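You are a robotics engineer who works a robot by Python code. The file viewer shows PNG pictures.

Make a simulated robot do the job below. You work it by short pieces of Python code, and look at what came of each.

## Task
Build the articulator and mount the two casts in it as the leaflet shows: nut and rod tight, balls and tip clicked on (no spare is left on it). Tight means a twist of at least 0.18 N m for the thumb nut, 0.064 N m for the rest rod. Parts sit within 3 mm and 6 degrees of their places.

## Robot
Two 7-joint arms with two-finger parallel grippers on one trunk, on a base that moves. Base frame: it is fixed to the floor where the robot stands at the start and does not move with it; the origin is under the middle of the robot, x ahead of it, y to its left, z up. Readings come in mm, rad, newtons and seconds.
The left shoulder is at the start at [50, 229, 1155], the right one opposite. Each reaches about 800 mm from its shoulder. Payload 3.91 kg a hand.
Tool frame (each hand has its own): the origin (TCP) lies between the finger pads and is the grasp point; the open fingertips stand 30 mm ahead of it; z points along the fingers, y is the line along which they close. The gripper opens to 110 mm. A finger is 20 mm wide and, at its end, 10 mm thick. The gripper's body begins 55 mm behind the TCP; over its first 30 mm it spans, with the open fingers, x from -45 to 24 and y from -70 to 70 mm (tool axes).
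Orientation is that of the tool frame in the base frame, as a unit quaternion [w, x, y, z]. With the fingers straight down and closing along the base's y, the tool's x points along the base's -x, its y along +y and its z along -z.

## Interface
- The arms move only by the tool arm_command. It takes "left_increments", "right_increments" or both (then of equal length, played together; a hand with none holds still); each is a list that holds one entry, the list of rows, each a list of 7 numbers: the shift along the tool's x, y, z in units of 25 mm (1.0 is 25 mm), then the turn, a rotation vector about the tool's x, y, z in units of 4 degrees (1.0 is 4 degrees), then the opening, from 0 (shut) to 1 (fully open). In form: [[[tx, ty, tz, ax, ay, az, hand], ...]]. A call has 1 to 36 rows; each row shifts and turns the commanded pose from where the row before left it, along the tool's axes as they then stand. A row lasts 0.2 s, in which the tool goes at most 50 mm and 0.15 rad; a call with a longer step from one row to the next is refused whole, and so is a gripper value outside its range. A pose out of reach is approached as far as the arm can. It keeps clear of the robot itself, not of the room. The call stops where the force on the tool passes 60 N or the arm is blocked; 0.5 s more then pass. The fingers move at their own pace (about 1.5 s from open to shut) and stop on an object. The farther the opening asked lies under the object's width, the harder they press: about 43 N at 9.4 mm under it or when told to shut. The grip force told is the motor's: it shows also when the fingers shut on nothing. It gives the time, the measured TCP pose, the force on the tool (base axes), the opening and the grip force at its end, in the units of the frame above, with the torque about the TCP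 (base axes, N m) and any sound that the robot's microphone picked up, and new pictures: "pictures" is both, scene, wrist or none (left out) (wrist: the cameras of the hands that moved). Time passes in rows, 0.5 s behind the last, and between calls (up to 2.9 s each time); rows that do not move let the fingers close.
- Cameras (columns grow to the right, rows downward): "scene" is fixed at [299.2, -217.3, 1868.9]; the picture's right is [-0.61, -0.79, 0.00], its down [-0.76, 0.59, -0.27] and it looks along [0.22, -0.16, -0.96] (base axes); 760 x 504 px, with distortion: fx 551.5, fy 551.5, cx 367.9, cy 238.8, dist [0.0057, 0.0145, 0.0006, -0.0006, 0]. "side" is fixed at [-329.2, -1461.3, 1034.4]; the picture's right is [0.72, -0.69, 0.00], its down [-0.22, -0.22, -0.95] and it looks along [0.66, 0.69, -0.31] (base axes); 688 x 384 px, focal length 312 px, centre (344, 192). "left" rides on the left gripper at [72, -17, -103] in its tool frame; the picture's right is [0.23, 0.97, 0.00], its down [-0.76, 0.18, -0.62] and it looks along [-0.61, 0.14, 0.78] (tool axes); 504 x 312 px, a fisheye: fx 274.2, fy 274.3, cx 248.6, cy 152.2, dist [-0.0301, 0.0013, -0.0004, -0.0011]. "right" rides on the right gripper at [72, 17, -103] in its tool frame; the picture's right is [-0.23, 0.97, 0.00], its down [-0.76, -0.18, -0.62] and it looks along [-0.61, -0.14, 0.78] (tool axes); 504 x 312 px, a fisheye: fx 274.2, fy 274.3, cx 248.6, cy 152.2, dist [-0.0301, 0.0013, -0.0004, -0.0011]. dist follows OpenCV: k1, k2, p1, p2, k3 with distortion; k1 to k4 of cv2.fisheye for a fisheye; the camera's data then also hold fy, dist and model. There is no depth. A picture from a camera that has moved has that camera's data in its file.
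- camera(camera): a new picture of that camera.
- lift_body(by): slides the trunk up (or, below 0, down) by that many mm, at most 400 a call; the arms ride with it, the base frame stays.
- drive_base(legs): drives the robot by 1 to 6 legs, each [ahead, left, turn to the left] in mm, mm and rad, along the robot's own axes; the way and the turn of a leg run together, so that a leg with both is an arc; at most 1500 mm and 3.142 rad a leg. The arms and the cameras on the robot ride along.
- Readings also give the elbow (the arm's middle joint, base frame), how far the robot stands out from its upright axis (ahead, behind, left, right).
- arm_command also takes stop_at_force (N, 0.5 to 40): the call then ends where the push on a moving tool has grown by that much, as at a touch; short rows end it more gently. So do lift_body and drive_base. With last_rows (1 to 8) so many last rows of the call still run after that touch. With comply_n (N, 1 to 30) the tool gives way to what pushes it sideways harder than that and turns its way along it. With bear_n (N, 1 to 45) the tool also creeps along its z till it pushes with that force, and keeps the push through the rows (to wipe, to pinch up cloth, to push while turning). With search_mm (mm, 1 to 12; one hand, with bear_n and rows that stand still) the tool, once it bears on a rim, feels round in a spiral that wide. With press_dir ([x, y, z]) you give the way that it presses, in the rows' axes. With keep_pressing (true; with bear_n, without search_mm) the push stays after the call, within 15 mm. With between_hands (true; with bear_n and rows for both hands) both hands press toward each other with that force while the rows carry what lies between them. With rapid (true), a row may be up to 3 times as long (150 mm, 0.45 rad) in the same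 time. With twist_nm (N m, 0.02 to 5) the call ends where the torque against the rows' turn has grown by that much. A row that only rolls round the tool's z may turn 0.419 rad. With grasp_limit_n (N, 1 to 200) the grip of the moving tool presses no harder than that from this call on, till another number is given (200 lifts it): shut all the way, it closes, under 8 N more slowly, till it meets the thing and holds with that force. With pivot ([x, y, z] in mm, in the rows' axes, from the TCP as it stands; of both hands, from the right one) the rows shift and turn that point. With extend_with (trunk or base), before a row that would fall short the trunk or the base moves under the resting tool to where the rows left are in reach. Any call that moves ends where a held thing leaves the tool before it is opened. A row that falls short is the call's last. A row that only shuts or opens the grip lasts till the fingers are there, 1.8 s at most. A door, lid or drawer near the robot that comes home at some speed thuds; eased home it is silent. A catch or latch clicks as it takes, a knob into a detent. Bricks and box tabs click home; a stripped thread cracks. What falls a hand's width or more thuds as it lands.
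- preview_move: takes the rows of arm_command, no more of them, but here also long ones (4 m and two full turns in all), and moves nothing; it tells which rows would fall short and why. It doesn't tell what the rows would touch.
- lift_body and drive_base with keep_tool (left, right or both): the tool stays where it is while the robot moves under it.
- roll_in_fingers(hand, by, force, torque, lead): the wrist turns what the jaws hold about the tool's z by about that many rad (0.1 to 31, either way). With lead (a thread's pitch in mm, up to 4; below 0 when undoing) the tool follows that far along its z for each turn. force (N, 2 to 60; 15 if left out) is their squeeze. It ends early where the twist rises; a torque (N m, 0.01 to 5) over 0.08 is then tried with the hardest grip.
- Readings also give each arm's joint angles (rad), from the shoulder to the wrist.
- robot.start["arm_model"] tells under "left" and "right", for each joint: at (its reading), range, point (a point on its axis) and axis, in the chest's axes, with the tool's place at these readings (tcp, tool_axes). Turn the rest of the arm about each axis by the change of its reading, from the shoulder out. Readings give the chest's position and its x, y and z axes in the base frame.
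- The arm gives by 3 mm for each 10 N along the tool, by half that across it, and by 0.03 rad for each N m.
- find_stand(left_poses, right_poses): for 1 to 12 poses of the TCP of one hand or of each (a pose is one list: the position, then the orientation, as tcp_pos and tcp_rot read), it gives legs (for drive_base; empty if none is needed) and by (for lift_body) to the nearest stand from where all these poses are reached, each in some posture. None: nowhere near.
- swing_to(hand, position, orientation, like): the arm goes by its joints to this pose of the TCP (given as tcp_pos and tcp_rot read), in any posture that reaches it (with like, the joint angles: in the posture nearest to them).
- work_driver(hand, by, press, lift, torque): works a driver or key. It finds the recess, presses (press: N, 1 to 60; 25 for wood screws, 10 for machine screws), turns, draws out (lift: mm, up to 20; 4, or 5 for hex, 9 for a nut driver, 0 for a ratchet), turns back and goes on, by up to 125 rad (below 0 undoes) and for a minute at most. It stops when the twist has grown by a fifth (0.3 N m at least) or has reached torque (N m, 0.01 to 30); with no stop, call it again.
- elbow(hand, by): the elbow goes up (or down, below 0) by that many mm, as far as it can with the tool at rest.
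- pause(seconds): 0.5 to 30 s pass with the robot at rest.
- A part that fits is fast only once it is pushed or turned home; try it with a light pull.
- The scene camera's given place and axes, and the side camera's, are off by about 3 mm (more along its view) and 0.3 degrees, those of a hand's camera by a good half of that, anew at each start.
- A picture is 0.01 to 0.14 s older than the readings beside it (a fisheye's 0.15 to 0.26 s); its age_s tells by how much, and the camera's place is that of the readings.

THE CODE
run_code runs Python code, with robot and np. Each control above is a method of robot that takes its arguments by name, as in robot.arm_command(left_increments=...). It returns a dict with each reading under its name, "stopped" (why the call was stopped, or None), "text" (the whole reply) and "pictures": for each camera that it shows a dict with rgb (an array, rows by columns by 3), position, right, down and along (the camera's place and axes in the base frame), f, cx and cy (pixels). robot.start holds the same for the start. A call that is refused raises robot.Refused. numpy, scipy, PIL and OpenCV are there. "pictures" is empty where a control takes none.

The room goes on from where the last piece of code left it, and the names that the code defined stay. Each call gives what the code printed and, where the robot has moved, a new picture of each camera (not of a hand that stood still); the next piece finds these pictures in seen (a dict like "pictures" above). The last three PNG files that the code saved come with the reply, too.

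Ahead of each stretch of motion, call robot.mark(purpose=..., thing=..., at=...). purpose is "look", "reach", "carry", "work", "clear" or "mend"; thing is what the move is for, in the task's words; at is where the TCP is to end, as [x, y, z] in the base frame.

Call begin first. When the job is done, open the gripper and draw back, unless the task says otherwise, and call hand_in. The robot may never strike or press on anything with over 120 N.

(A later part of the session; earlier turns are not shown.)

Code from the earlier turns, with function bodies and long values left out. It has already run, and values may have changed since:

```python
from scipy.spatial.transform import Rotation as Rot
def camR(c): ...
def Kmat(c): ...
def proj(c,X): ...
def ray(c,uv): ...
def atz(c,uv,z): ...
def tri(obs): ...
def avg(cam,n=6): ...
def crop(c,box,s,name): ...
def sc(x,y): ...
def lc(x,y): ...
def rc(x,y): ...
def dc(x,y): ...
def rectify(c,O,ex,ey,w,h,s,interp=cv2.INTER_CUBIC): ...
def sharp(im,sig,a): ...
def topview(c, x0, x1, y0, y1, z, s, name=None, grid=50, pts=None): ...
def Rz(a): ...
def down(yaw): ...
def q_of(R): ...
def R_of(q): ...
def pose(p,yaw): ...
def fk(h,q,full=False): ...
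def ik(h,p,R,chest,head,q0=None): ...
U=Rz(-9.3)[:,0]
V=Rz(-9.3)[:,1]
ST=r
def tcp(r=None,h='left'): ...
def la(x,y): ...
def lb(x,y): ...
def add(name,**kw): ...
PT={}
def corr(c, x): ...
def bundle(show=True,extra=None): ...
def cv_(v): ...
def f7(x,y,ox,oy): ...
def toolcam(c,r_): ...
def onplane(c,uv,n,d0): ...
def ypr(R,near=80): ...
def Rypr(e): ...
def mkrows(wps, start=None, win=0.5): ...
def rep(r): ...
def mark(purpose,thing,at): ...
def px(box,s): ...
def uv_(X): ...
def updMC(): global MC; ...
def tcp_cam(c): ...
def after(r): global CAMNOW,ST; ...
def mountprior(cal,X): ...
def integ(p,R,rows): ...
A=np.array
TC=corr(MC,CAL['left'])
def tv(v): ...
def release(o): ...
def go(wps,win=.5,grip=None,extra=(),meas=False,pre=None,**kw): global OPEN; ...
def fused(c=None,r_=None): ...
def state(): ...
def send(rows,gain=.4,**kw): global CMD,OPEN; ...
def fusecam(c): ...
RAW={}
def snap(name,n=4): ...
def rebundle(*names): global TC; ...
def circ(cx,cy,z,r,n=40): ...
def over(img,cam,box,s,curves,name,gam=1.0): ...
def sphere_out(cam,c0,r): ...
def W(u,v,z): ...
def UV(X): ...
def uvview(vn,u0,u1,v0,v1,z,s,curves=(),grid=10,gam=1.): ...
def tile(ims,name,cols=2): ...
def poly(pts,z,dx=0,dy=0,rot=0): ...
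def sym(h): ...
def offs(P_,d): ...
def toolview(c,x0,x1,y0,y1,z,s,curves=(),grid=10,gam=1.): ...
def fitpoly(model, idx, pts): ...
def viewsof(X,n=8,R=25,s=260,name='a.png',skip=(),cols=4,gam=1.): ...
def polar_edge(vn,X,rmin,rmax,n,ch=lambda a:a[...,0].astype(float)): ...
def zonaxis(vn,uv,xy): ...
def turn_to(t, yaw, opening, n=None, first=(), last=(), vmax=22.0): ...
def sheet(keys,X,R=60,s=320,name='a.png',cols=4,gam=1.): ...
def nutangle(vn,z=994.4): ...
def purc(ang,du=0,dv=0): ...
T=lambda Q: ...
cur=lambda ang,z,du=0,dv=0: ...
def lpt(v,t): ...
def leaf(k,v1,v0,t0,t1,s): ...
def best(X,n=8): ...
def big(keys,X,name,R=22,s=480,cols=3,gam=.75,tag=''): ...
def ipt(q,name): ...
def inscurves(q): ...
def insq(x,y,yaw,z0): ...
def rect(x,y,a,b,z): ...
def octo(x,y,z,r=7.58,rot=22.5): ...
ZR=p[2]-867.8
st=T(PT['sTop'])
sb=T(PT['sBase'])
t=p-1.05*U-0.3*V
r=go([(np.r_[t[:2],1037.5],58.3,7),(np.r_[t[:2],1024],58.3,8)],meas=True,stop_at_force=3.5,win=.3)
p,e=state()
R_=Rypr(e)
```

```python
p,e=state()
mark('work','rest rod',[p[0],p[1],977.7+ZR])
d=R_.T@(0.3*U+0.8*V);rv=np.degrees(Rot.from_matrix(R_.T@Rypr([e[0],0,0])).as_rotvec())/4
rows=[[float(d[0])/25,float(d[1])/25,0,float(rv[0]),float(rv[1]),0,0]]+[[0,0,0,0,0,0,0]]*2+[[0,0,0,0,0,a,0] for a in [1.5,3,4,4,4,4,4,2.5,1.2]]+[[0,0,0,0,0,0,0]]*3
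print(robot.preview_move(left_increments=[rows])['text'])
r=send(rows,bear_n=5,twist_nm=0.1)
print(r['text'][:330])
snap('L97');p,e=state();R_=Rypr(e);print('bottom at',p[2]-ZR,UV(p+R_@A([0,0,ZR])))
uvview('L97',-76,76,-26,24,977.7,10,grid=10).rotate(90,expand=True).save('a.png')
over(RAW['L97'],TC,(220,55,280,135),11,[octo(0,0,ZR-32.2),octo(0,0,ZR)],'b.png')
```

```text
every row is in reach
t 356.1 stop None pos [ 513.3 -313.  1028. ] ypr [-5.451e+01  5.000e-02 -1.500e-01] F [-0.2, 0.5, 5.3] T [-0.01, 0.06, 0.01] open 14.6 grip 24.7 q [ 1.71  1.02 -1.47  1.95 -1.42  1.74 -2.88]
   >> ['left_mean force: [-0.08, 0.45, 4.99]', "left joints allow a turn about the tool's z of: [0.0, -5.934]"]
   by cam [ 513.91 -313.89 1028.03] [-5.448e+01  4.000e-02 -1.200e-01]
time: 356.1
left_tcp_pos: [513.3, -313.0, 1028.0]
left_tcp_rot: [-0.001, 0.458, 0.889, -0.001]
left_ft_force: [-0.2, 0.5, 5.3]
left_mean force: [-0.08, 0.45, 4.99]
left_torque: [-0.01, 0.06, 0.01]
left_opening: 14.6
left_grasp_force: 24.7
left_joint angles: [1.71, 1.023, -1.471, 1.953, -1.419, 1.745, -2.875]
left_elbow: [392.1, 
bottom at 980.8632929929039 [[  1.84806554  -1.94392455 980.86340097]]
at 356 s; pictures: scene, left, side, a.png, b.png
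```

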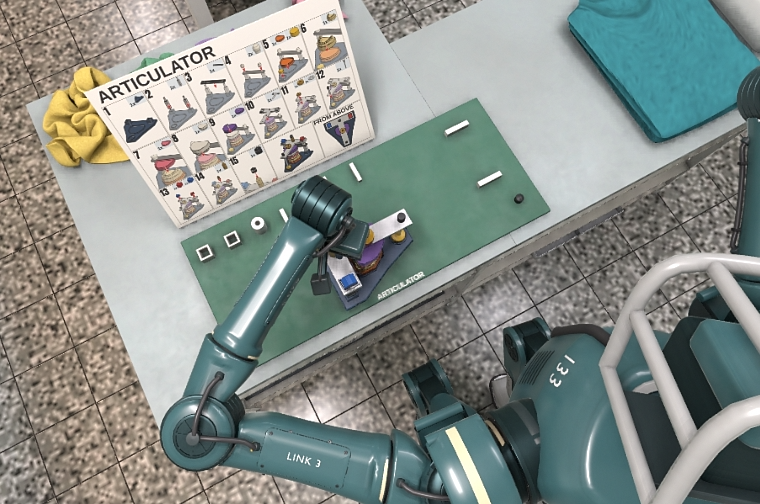

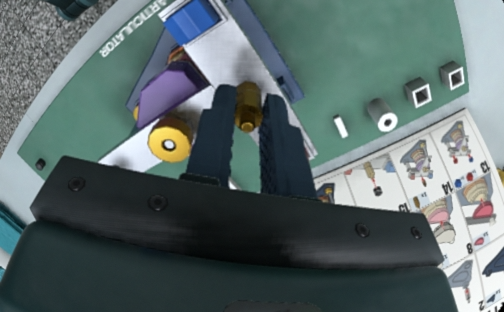

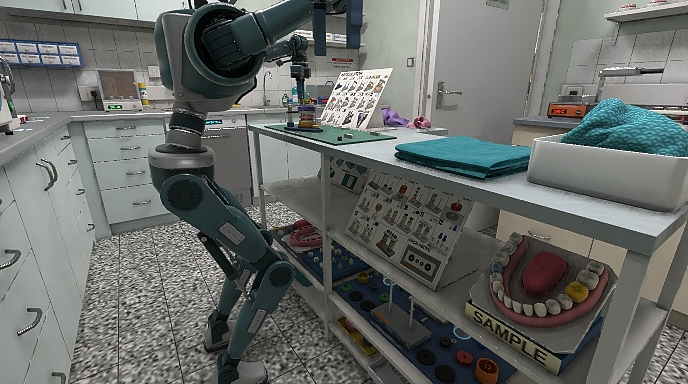

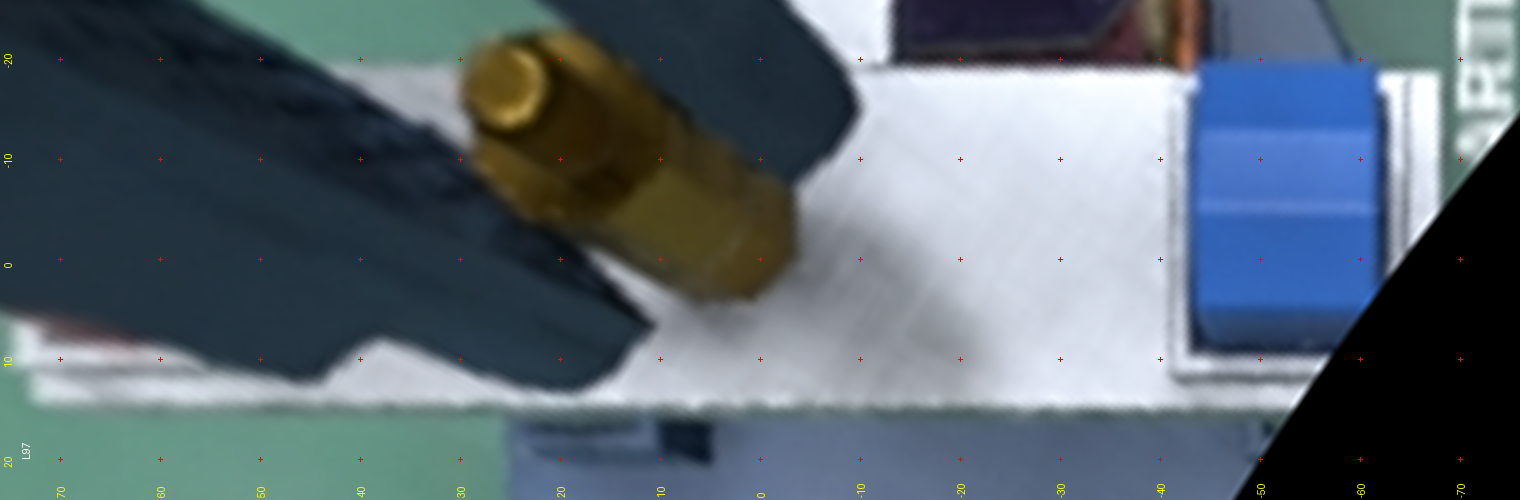

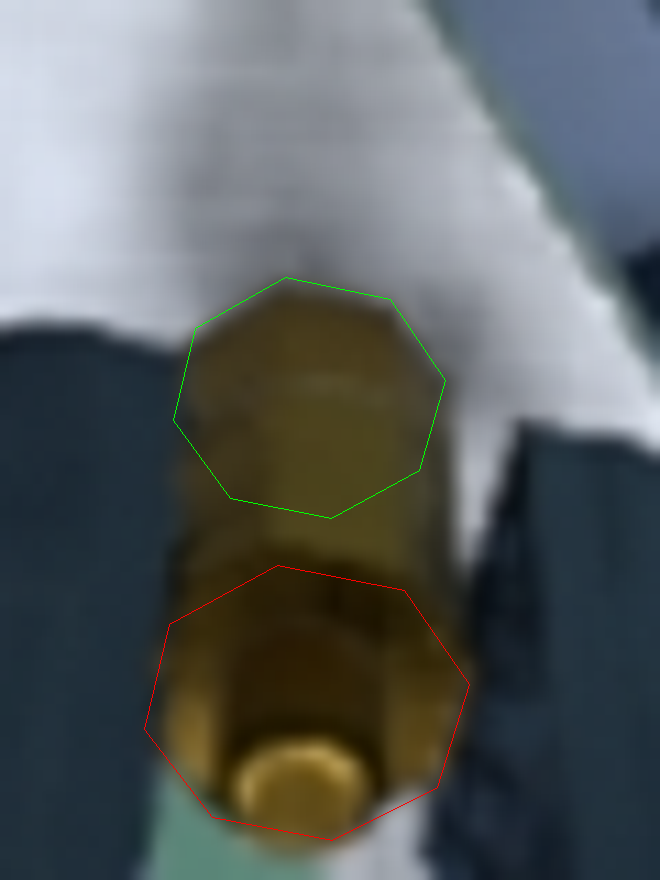

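```python
r=robot.roll_in_fingers(hand='left',by=30,force=15,lead=0.8,torque=0.1)
after(r);CMD=fused();OPEN=r['left_opening']/110
print(r['text'][-420:])
snap('L98');p,e=state();R_=Rypr(e)
uvview('L98',-76,76,-26,24,977.7,10,grid=10).rotate(90,expand=True).save('a.png')
zb=p[2]-977.7
over(RAW['L98'],TC,(215,55,285,135),11,[octo(0,0,zb-32.2),octo(0,0,zb),circ(0,0,zb-40,3)],'b.png')
```

```text
t 423.1 stop the twist at the wrist rose to the torque asked for pos [ 512.5 -313.1 1024.4] ypr [ 6.051e+01 -6.000e-02  1.000e-01] F [0.0, 0.1, -0.1] T [0.0, -0.01, 0.02] open 24.4 grip 0.0 q [ 1.28  0.93 -0.95  1.96 -1.59  2.   -0.85]
   >> ['left_mean force: [-0.15, -0.12, -0.07]', 'fingers rolled: 16.773', 'strokes: 8', 'stopped: the twist at the wrist rose to the torque asked for']
   by cam [ 512.94 -313.17 1024.68] [60.46 -0.08  0.08]
, 0.227, 1.199, 1.838, 1.091, 1.696, 0.967]
right_elbow: [265.7, -840.9, 1268.6]
trunk travel left (down, up): [-356.0, 147.0]
robot x, y, heading: [47.8, -447.0, -0.268]
stands out: [474.0, 295.0, 540.0, 641.0]
chest position: [46.7, -447.7, 1135.9]
chest axes: [[0.964, -0.2657, 0.0], [0.2657, 0.964, 0.0], [0.0, 0.0, 1.0]]
fingers rolled: 16.773
strokes: 8
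stopped: the twist at the wrist rose to the torque asked for
at 423 s; pictures: scene, left, side, a.png, b.png
```

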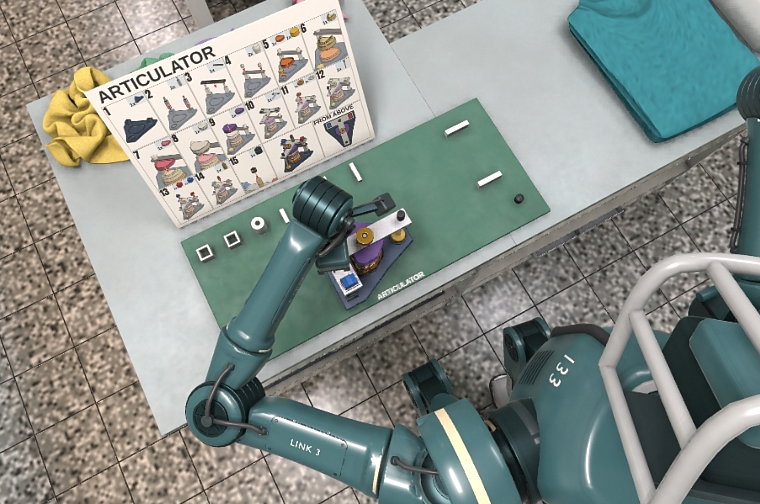

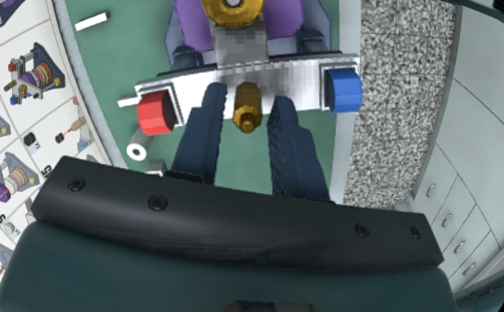

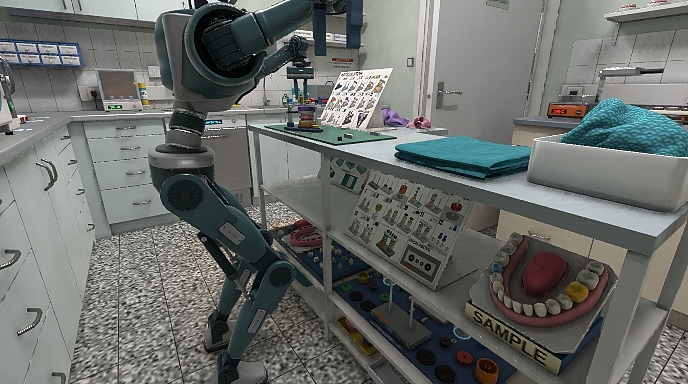

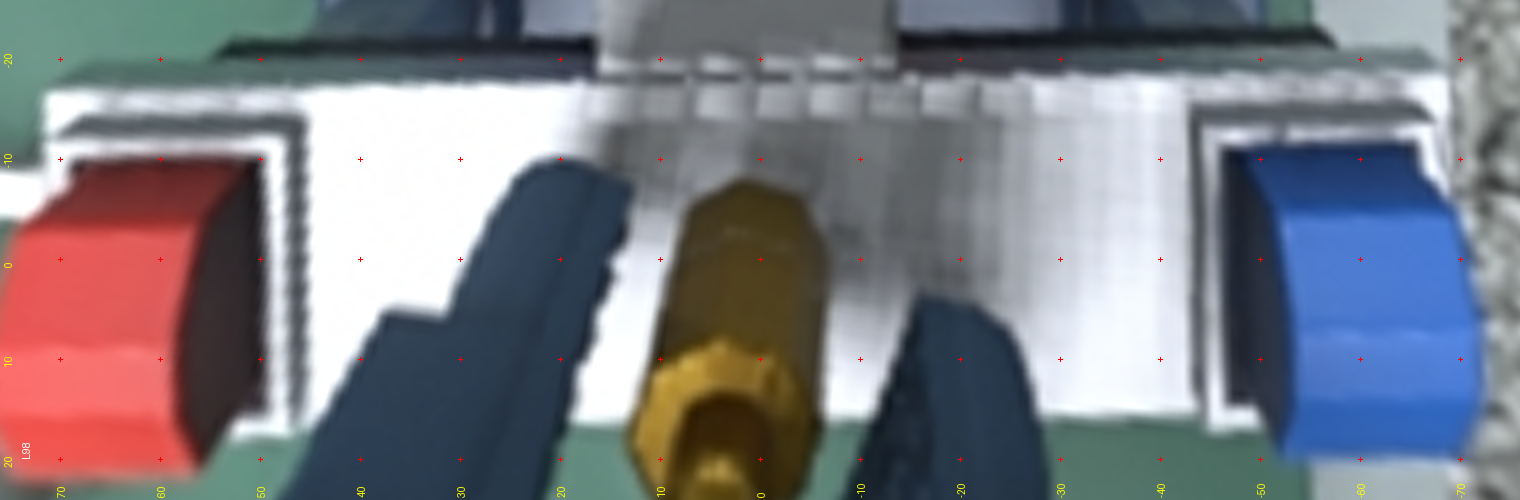

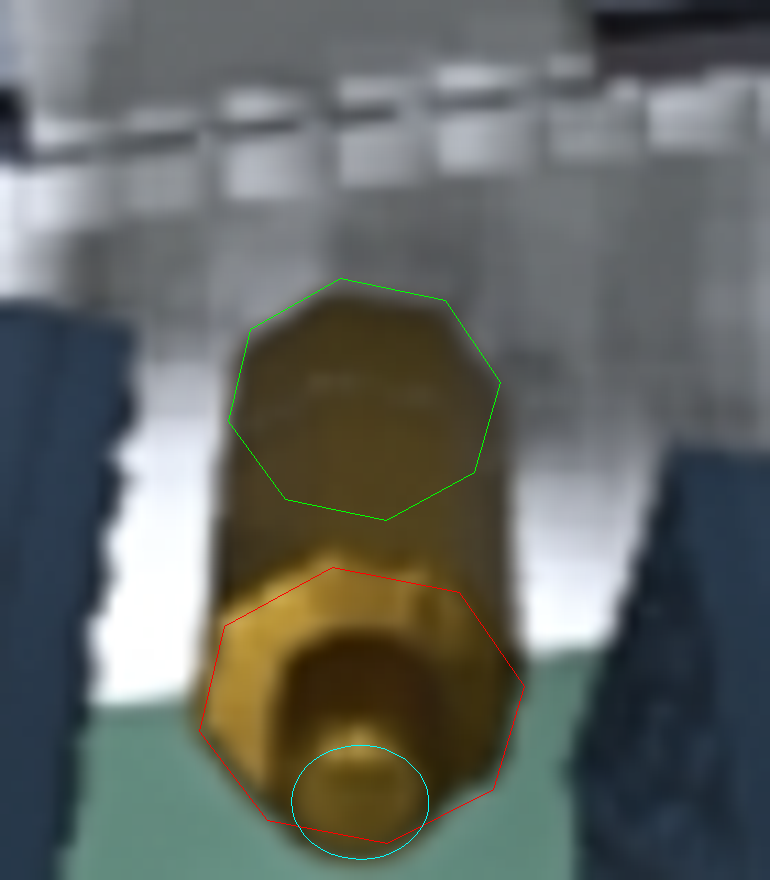

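```python
SC5=avg('scene',8)
r=send([release(0)],grasp_limit_n=40)
rows=[[0,0,0,0,0,0.15,0]]+[[0,0,0,0,0,0.25,0]]*14+[[0,0,0,0,0,0,0]]
r=send(rows,twist_nm=0.14)
print(r['text'][:300])
snap('L99');p,e=state();R_=Rypr(e)
uvview('L99',-76,76,-26,24,977.7,10,grid=10).rotate(90,expand=True).save('a.png')
s=avg('scene',8)
tile([crop(SC5,(350,195,420,255),10,'c.png'),crop(s,(350,195,420,255),10,'c.png')],'b.png')
```

```text
t 423.7 stop None pos [ 512.6 -313.1 1024.4] ypr [ 6.041e+01 -6.000e-02  1.000e-01] F [1.2, -0.9, -0.2] T [0.0, -0.02, 0.03] open 14.5 grip 43.2 q [ 1.28  0.93 -0.95  1.96 -1.59  2.   -0.85]
   >> ['left_mean force: [0.11, -0.39, -0.18]', "left joints allow a turn about the tool's z of: [2.094, -3.84]"]
   by cam [ 513.01 -313.16 1024.68] [60.44 -0.08  0.08]
   meas-cmd [ 0.08  0.01 -0.  ] [-0.02  0.   -0.  ]
t 426.9 stop stopped in row 10 (left hand): the torque grew by the amount asked; the commanded pose is now the measured one pos [ 512.9 -313.4 1024.4] ypr [52.36 -0.21 -0.1 ] F [0.1, -0.5, -0.1] T [0.0, 0.01, 0.01] open 14.4 grip 42.9 q [ 1.48  1.   -1.21  1.96 -1.5   1.86 -0.99]
   >> ["left joints allow a turn about the tool's z of: [1.92, -4.014]", 'stopped in row 10 (left hand): the torque grew by the amount asked; the commanded pose is now the measured one']
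   by cam [ 513.37 -313.3  1024.19] [52.35 -0.22 -0.08]
time: 426.9
left_tcp_pos: [512.9, -313.4, 1024.4]
left_tcp_rot: [0.002, -0.441, 0.897, 0.0]
left_ft_force: [0.1, -0.5, -0.1]
left_torque: [0.0, 0.01, 0.01]
left_opening: 14.4
left_grasp_force: 42.9
left_joint angles: [1.485, 0.995, -1.206, 1.96, -1.504, 1.861, -0.993]
left_elbow: [397.0, -48.8, 1129
at 427 s; pictures: scene, left, side, a.png, c.png, b.png
```

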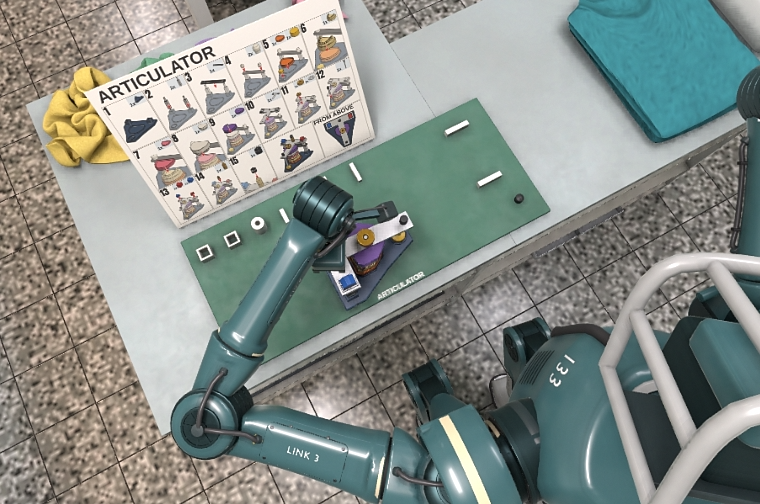

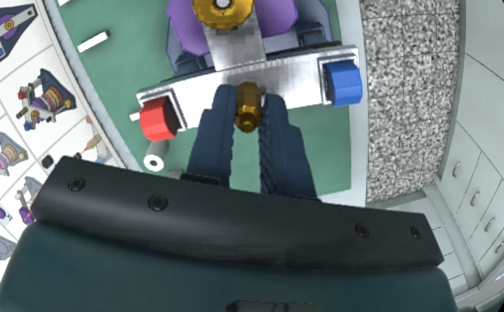

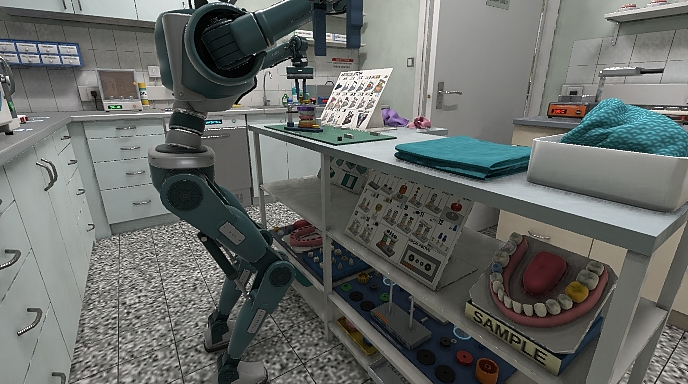

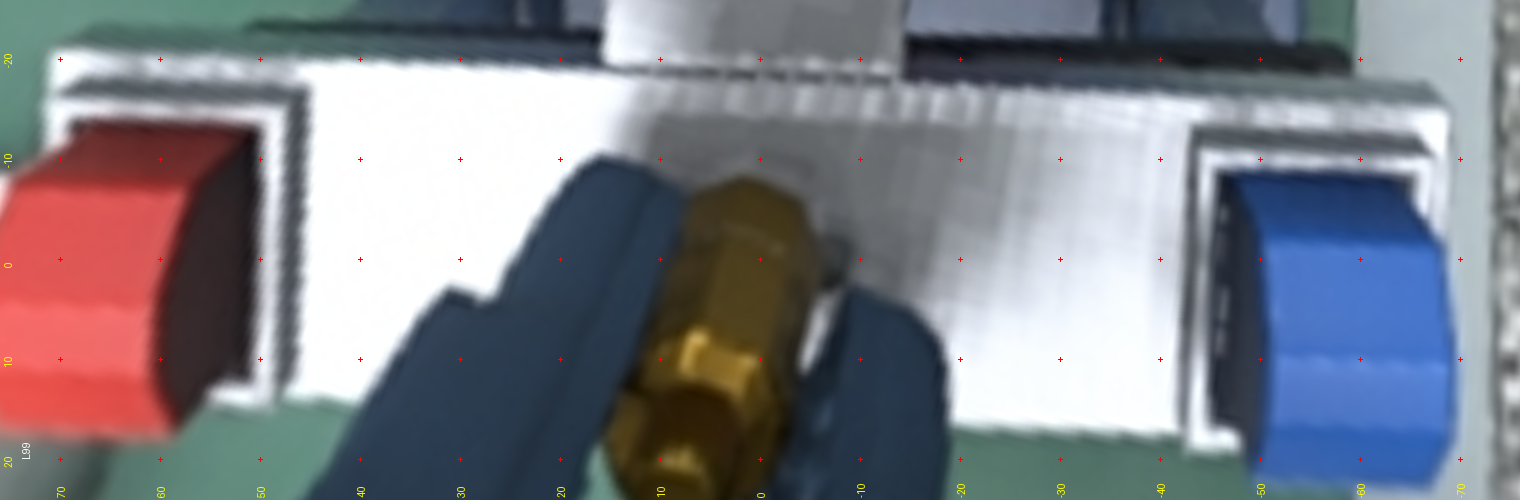

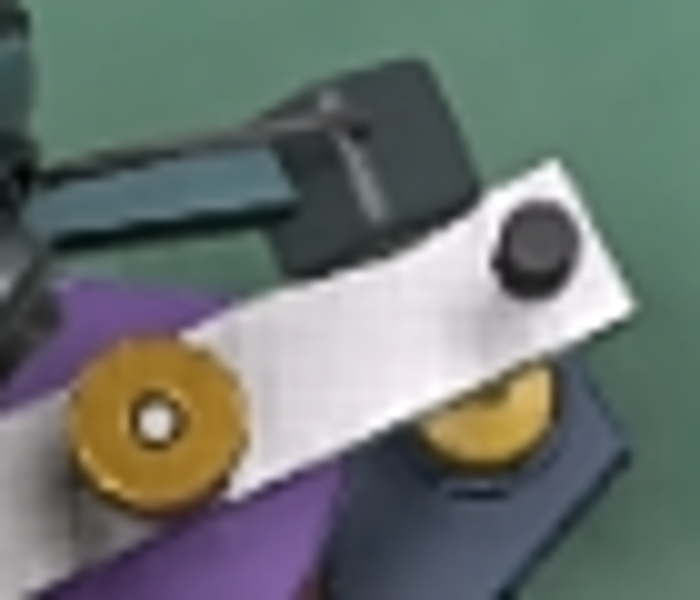

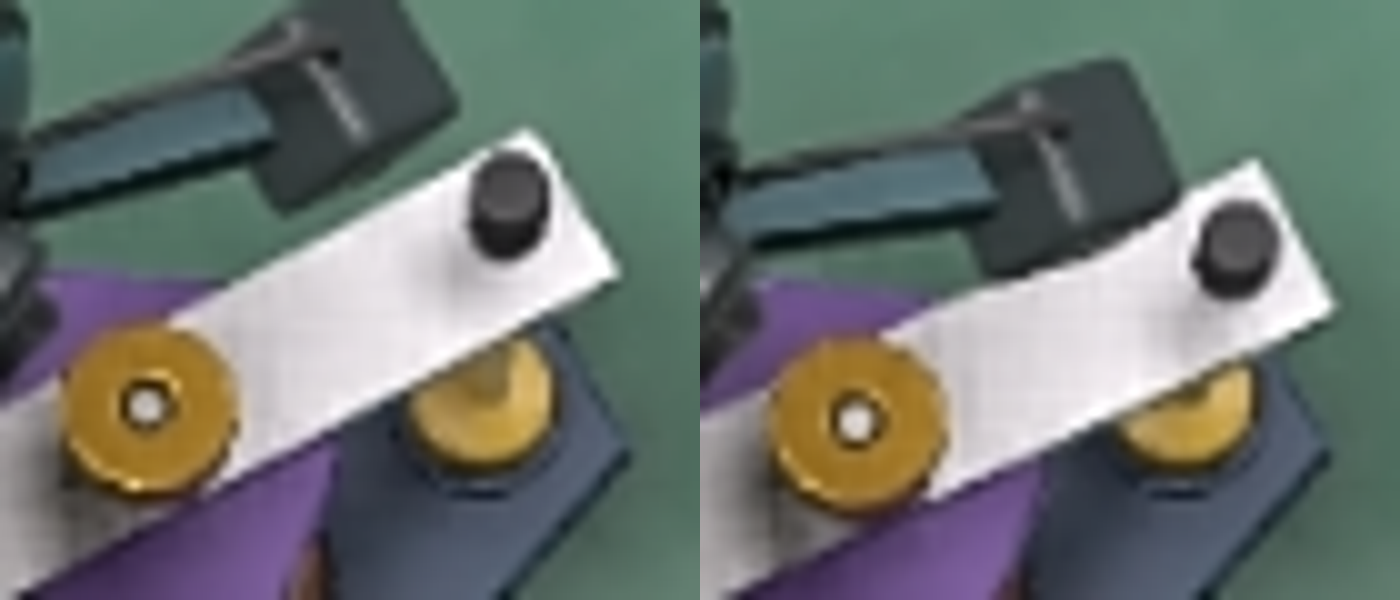

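```python
mark('mend','upper arm back to the centre line',state()[0])
rows=[[0,0,0,0,0,-0.12,0]]*5+[[0,0,0,0,0,0,0]]*2
r=send(rows,twist_nm=0.1)
snap('L100');p,e=state();R_=Rypr(e)
uvview('L100',-76,76,-26,24,977.7,10,grid=10).rotate(90,expand=True).save('a.png')
s2=avg('scene',8)
tile([crop(s,(350,195,420,255),10,'c.png'),crop(s2,(350,195,420,255),10,'c.png')],'b.png')
tile([crop(RAW[k],(130,40,370,140),6,'c.png') for k in ('L99','L100')],'c.png',1)
```

```text
t 429.6 stop None pos [ 512.7 -313.2 1024.3] ypr [5.487e+01 5.000e-02 1.500e-01] F [-1.5, 0.2, 0.0] T [-0.04, 0.01, -0.03] open 14.4 grip 42.7 q [ 1.53  1.   -1.27  1.96 -1.48  1.83 -0.95]
   >> ['left_mean force: [-0.63, -0.01, 0.13]', "left joints allow a turn about the tool's z of: [1.92, -3.84]"]
   by cam [ 512.81 -313.49 1024.34] [54.88 -0.08  0.15]
   meas-cmd [-0.56 -0.2   0.15] [0.13 0.13 0.24]
at 430 s; pictures: scene, side, a.png, b.png, c.png
```

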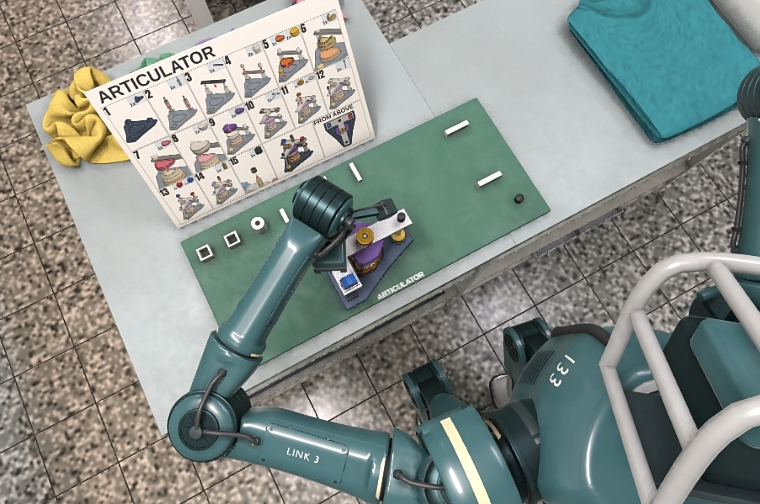

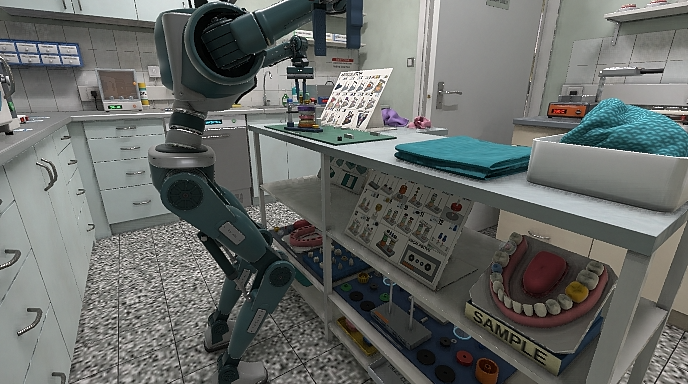

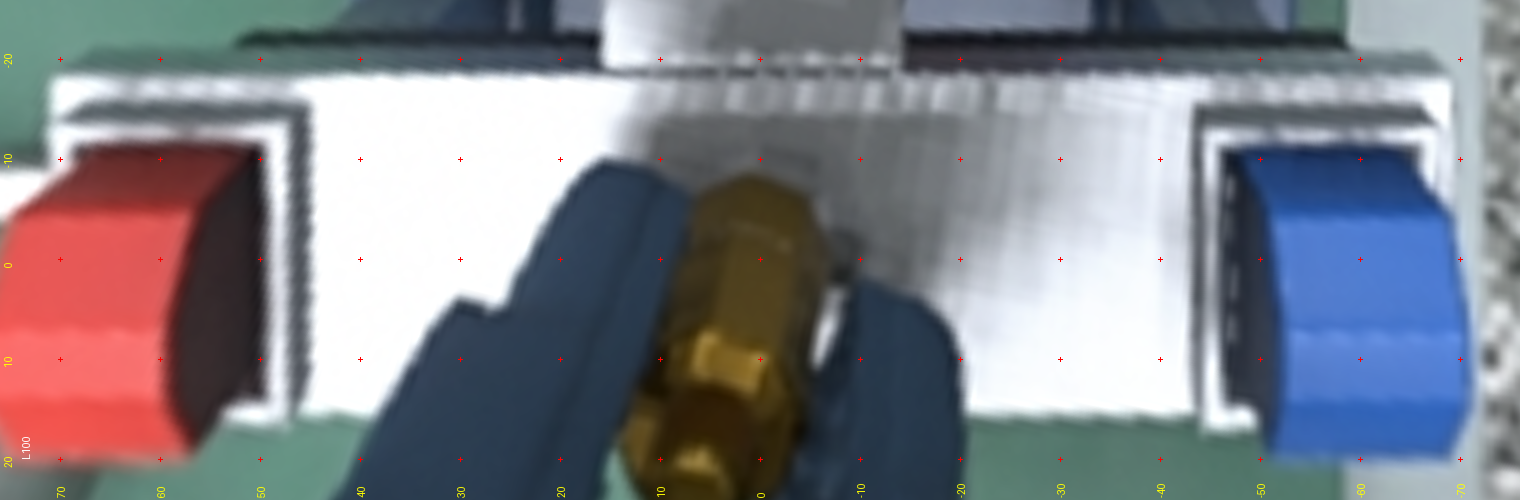

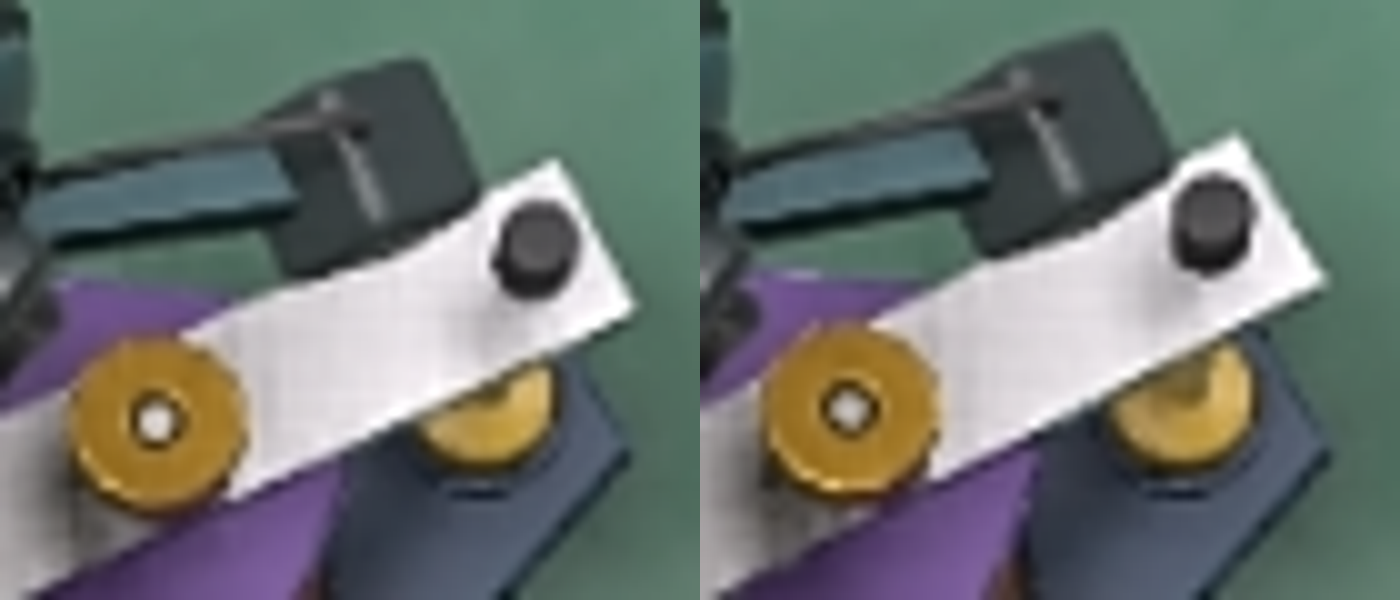

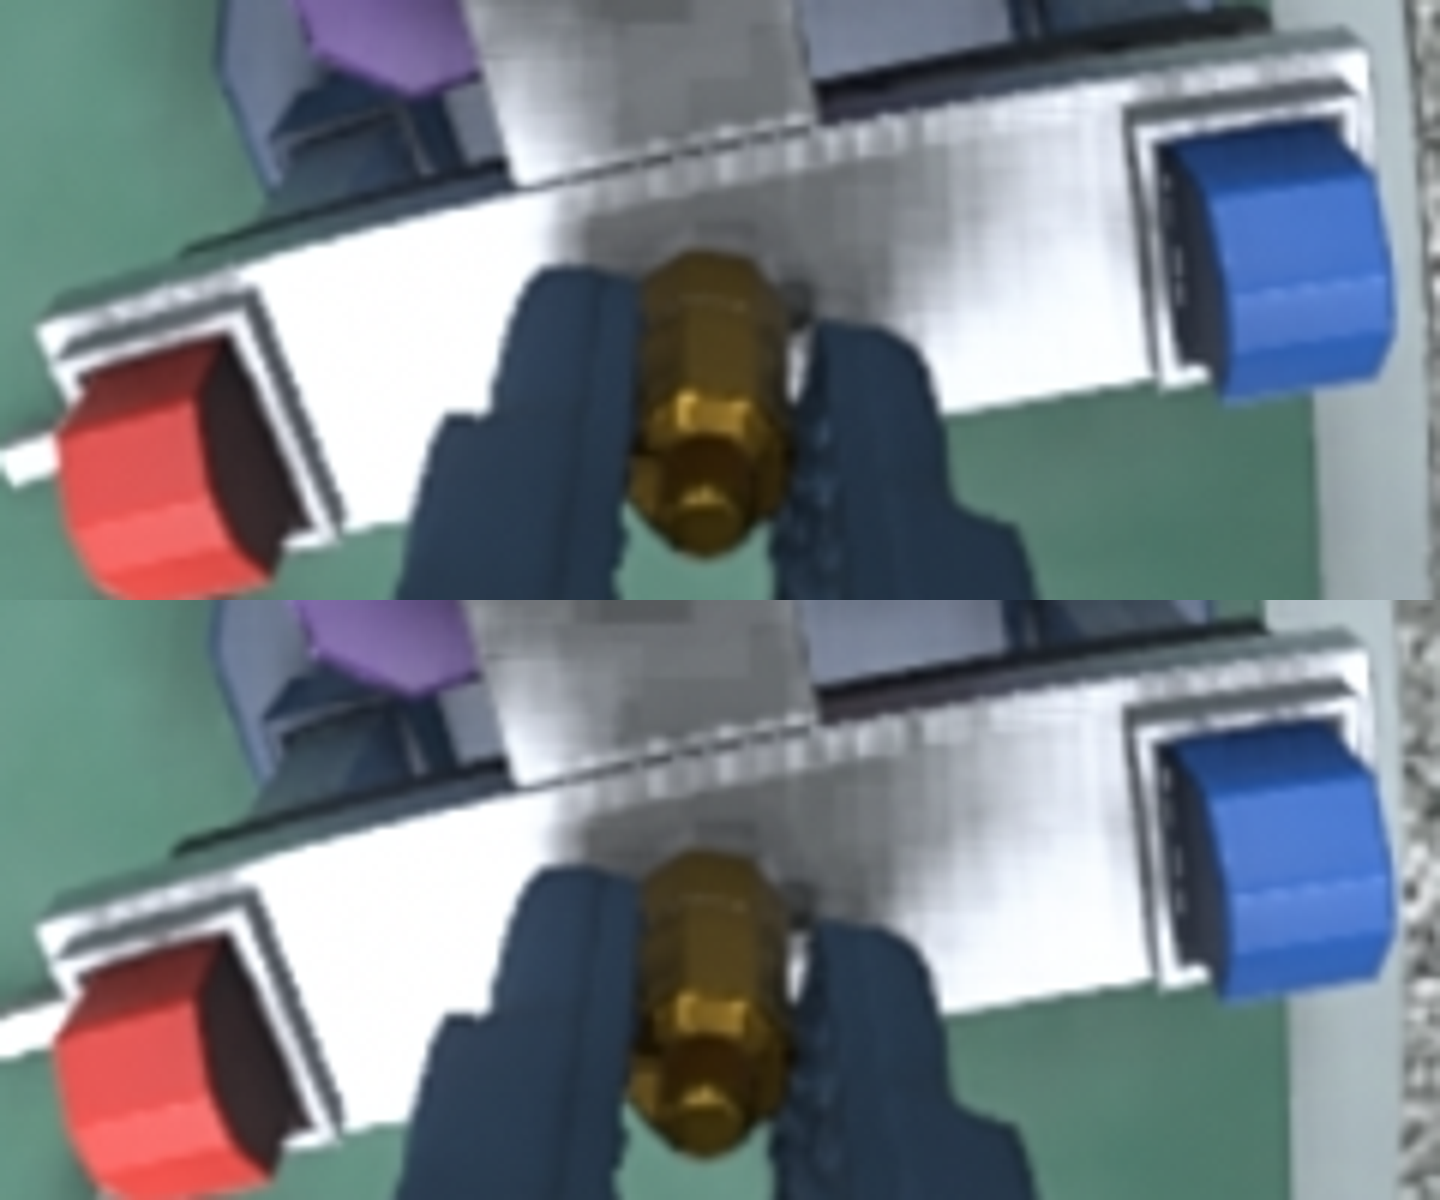

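```python
viewsof(PT['tipTop']-[0,0,6],n=12,R=18,s=300,name='a.png',cols=4,gam=.55)
add('rodPin',L100=px((130,40),6)(706,1120-600));print(UV(atz(cv_('L100'),A([px((130,40),6)(706,520)]),1017.6)))
p,e=state()
t=W(-44.6,-370,900.8)
for yaw in (20,55,80):
    rows=mkrows([(p+[0,0,32],55,70,28),(W(-30,-90,1062),55,180,30),(W(-48,-260,1040),yaw,230),(t+[0,0,45]+8*V,yaw,210),(t+[0,0,22],yaw,110),(t,yaw,50)])
    print(yaw,len(rows),robot.preview_move(left_increments=[rows])['text'])
```

```text
[[ 5.76276200e-01 -2.55731095e+00  1.01760000e+03]]
20 19 every row is in reach
55 18 every row is in reach
80 18 every row is in reach
at 430 s; pictures: scene, side, a.png
```

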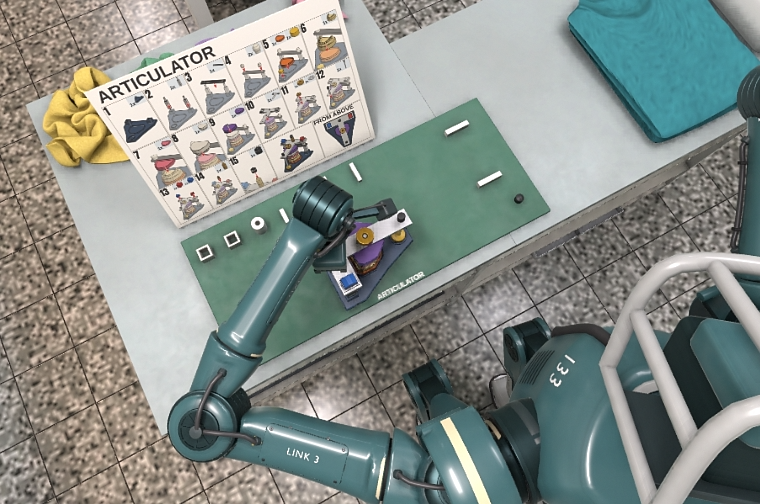

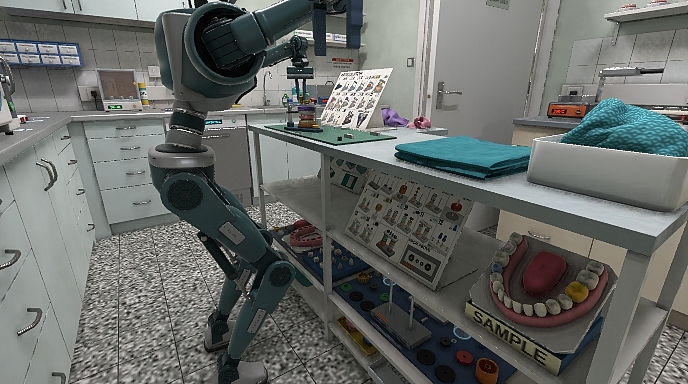

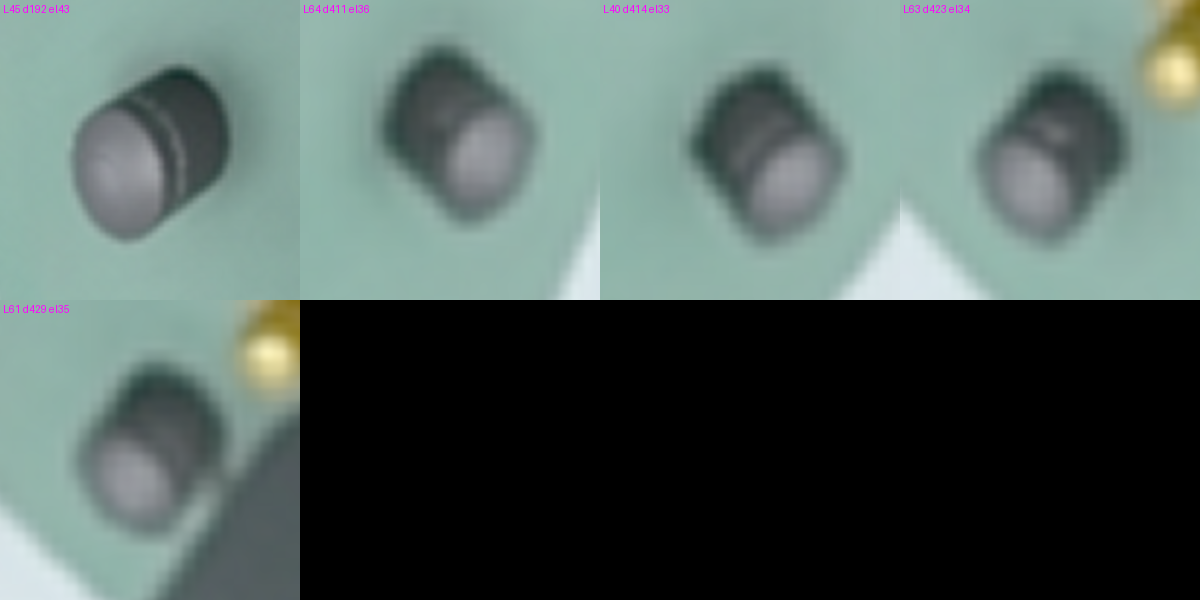

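```python
mark('reach','black tip',t)
r=go([(p+[0,0,34],55,75,28),(W(-30,-90,1062),55,180,30),(W(-48,-260,1040),55,230),(t+[0,0,45]+8*V,55,210),(t+[0,0,22],55,110),(t+[0,0,0.3],55,45)],pre=28,meas=True)
snap('L101');p,e=state();R_=Rypr(e);print(ST['left_elbow'])
over(RAW['L101'],TC,(200,50,300,150),9,[circ(0,0,p[2]-881,8),circ(0,0,p[2]-868,8)],'a.png',gam=.6)
```

```text
t 433.9 stop None pos [ 410.2 -668.8  901.4] ypr [54.92 -0.09 -0.57] F [-0.3, -0.3, 0.0] T [0.01, 0.01, 0.02] open 29.5 grip 0.0 q [ 1.52 -0.1  -1.65  1.37 -1.61  1.48 -0.45]
   >> ["left joints allow a turn about the tool's z of: [2.443, -3.491]"]
   by cam [ 410.32 -668.56  901.6 ] [54.89 -0.08 -0.46]
   meas-cmd [1.62 0.85 0.76] [-0.03  0.   -0.32]
[438.7, -368.3, 1113.9]
at 434 s; pictures: scene, left, side, a.png
```

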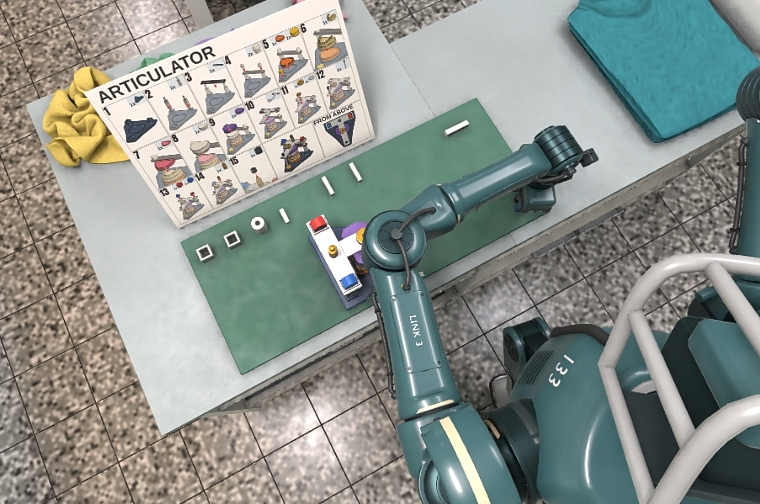

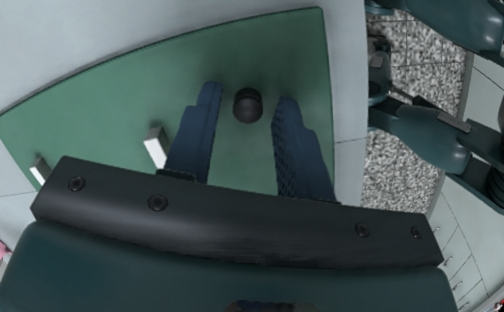

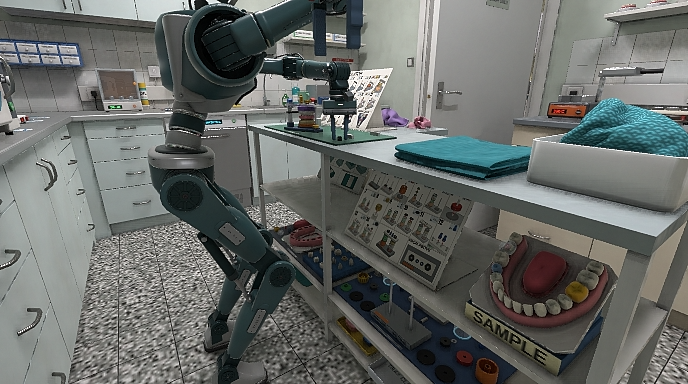

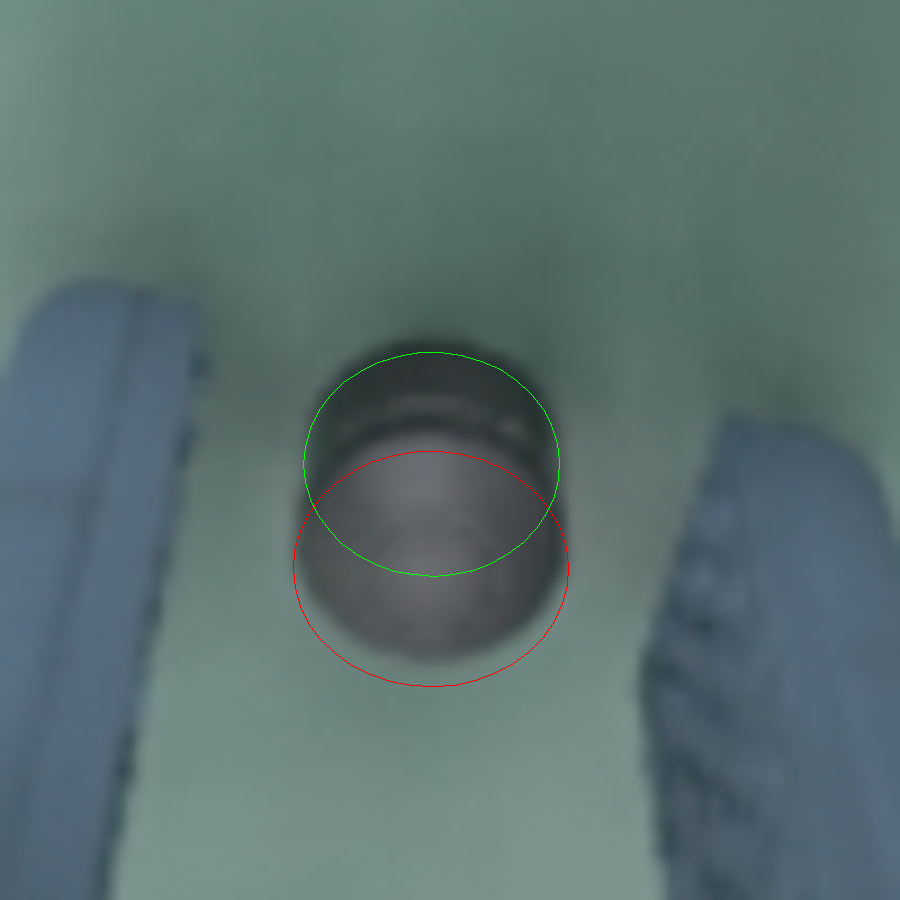

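```python
r=send([release(0)],grasp_limit_n=45)
snap('L102');assert 13<r['left_opening']<18
p,e=state();ZT=p[2]-867.8;print('ZT',ZT)
over(RAW['L102'],TC,(200,50,300,150),9,[circ(1,0,ZT-12.5,8),circ(1,0,ZT,8)],'a.png',gam=.6)
t=W(0.8,-1.5,1017.7+5+ZT)-tv([1,0,0])
mark('carry','black tip',[t[0],t[1],1010+ZT])
r=go([(p+[0,0,45],55,110),(W(-44,-300,1030),55,200),(W(-30,-190,1068),55,210),(W(-4,-25,1072),55,200),(t+[0,0,9],55,110),(t,55,40)],meas=True)
snap('L103');p,e=state();R_=Rypr(e)
rt=T(W(0.8,-1.5,1017.7));rb=T(W(0.8,-1.5,1009.9));r0=T(W(0.8,-1.5,977.7));print(rt,rb,r0)
over(RAW['L103'],TC,(220,50,280,130),11,[circ(1,0,ZT-12.5,8),circ(1,0,ZT,8),circ(*rt,3),octo(*rb),octo(*r0)],'b.png',gam=.7)
uvview('L103',-76,76,-26,24,977.7,10,grid=10).rotate(90,expand=True).save('c.png')
```

```text
t 434.7 stop None pos [ 410.2 -668.9  901.4] ypr [54.92 -0.09 -0.57] F [0.1, -0.1, 0.1] T [0.0, -0.05, 0.01] open 14.5 grip 43.0 q [ 1.52 -0.1  -1.65  1.37 -1.61  1.48 -0.45]
   >> ['left_mean force: [0.2, -0.07, 0.0]', "left joints allow a turn about the tool's z of: [2.443, -3.491]"]
   by cam [ 410.32 -668.62  901.54] [54.89 -0.07 -0.47]
   meas-cmd [0.98 0.45 0.4 ] [-0.02  0.   -0.2 ]
ZT 33.74098564250744
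t 438.6 stop None pos [ 513.7 -313.  1057.3] ypr [ 5.503e+01 -5.000e-02  1.000e-01] F [-0.5, -0.3, 0.2] T [-0.03, -0.01, 0.02] open 14.5 grip 42.6 q [ 1.77  1.01 -1.46  1.93 -1.37  1.8  -0.96]
   >> ["left joints allow a turn about the tool's z of: [1.92, -4.014]"]
   by cam [ 513.31 -312.43 1057.61] [ 5.495e+01 -7.000e-02  5.000e-02]
   meas-cmd [0.28 0.49 1.15] [-0.06 -0.07 -0.07]
[ 1.03191295 -0.15824389 39.90902766] [ 1.04173723 -0.16493959 47.7090186 ] [ 1.08229386 -0.19258082 79.90898119]
at 439 s; pictures: scene, left, side, a.png, b.png, c.png
```

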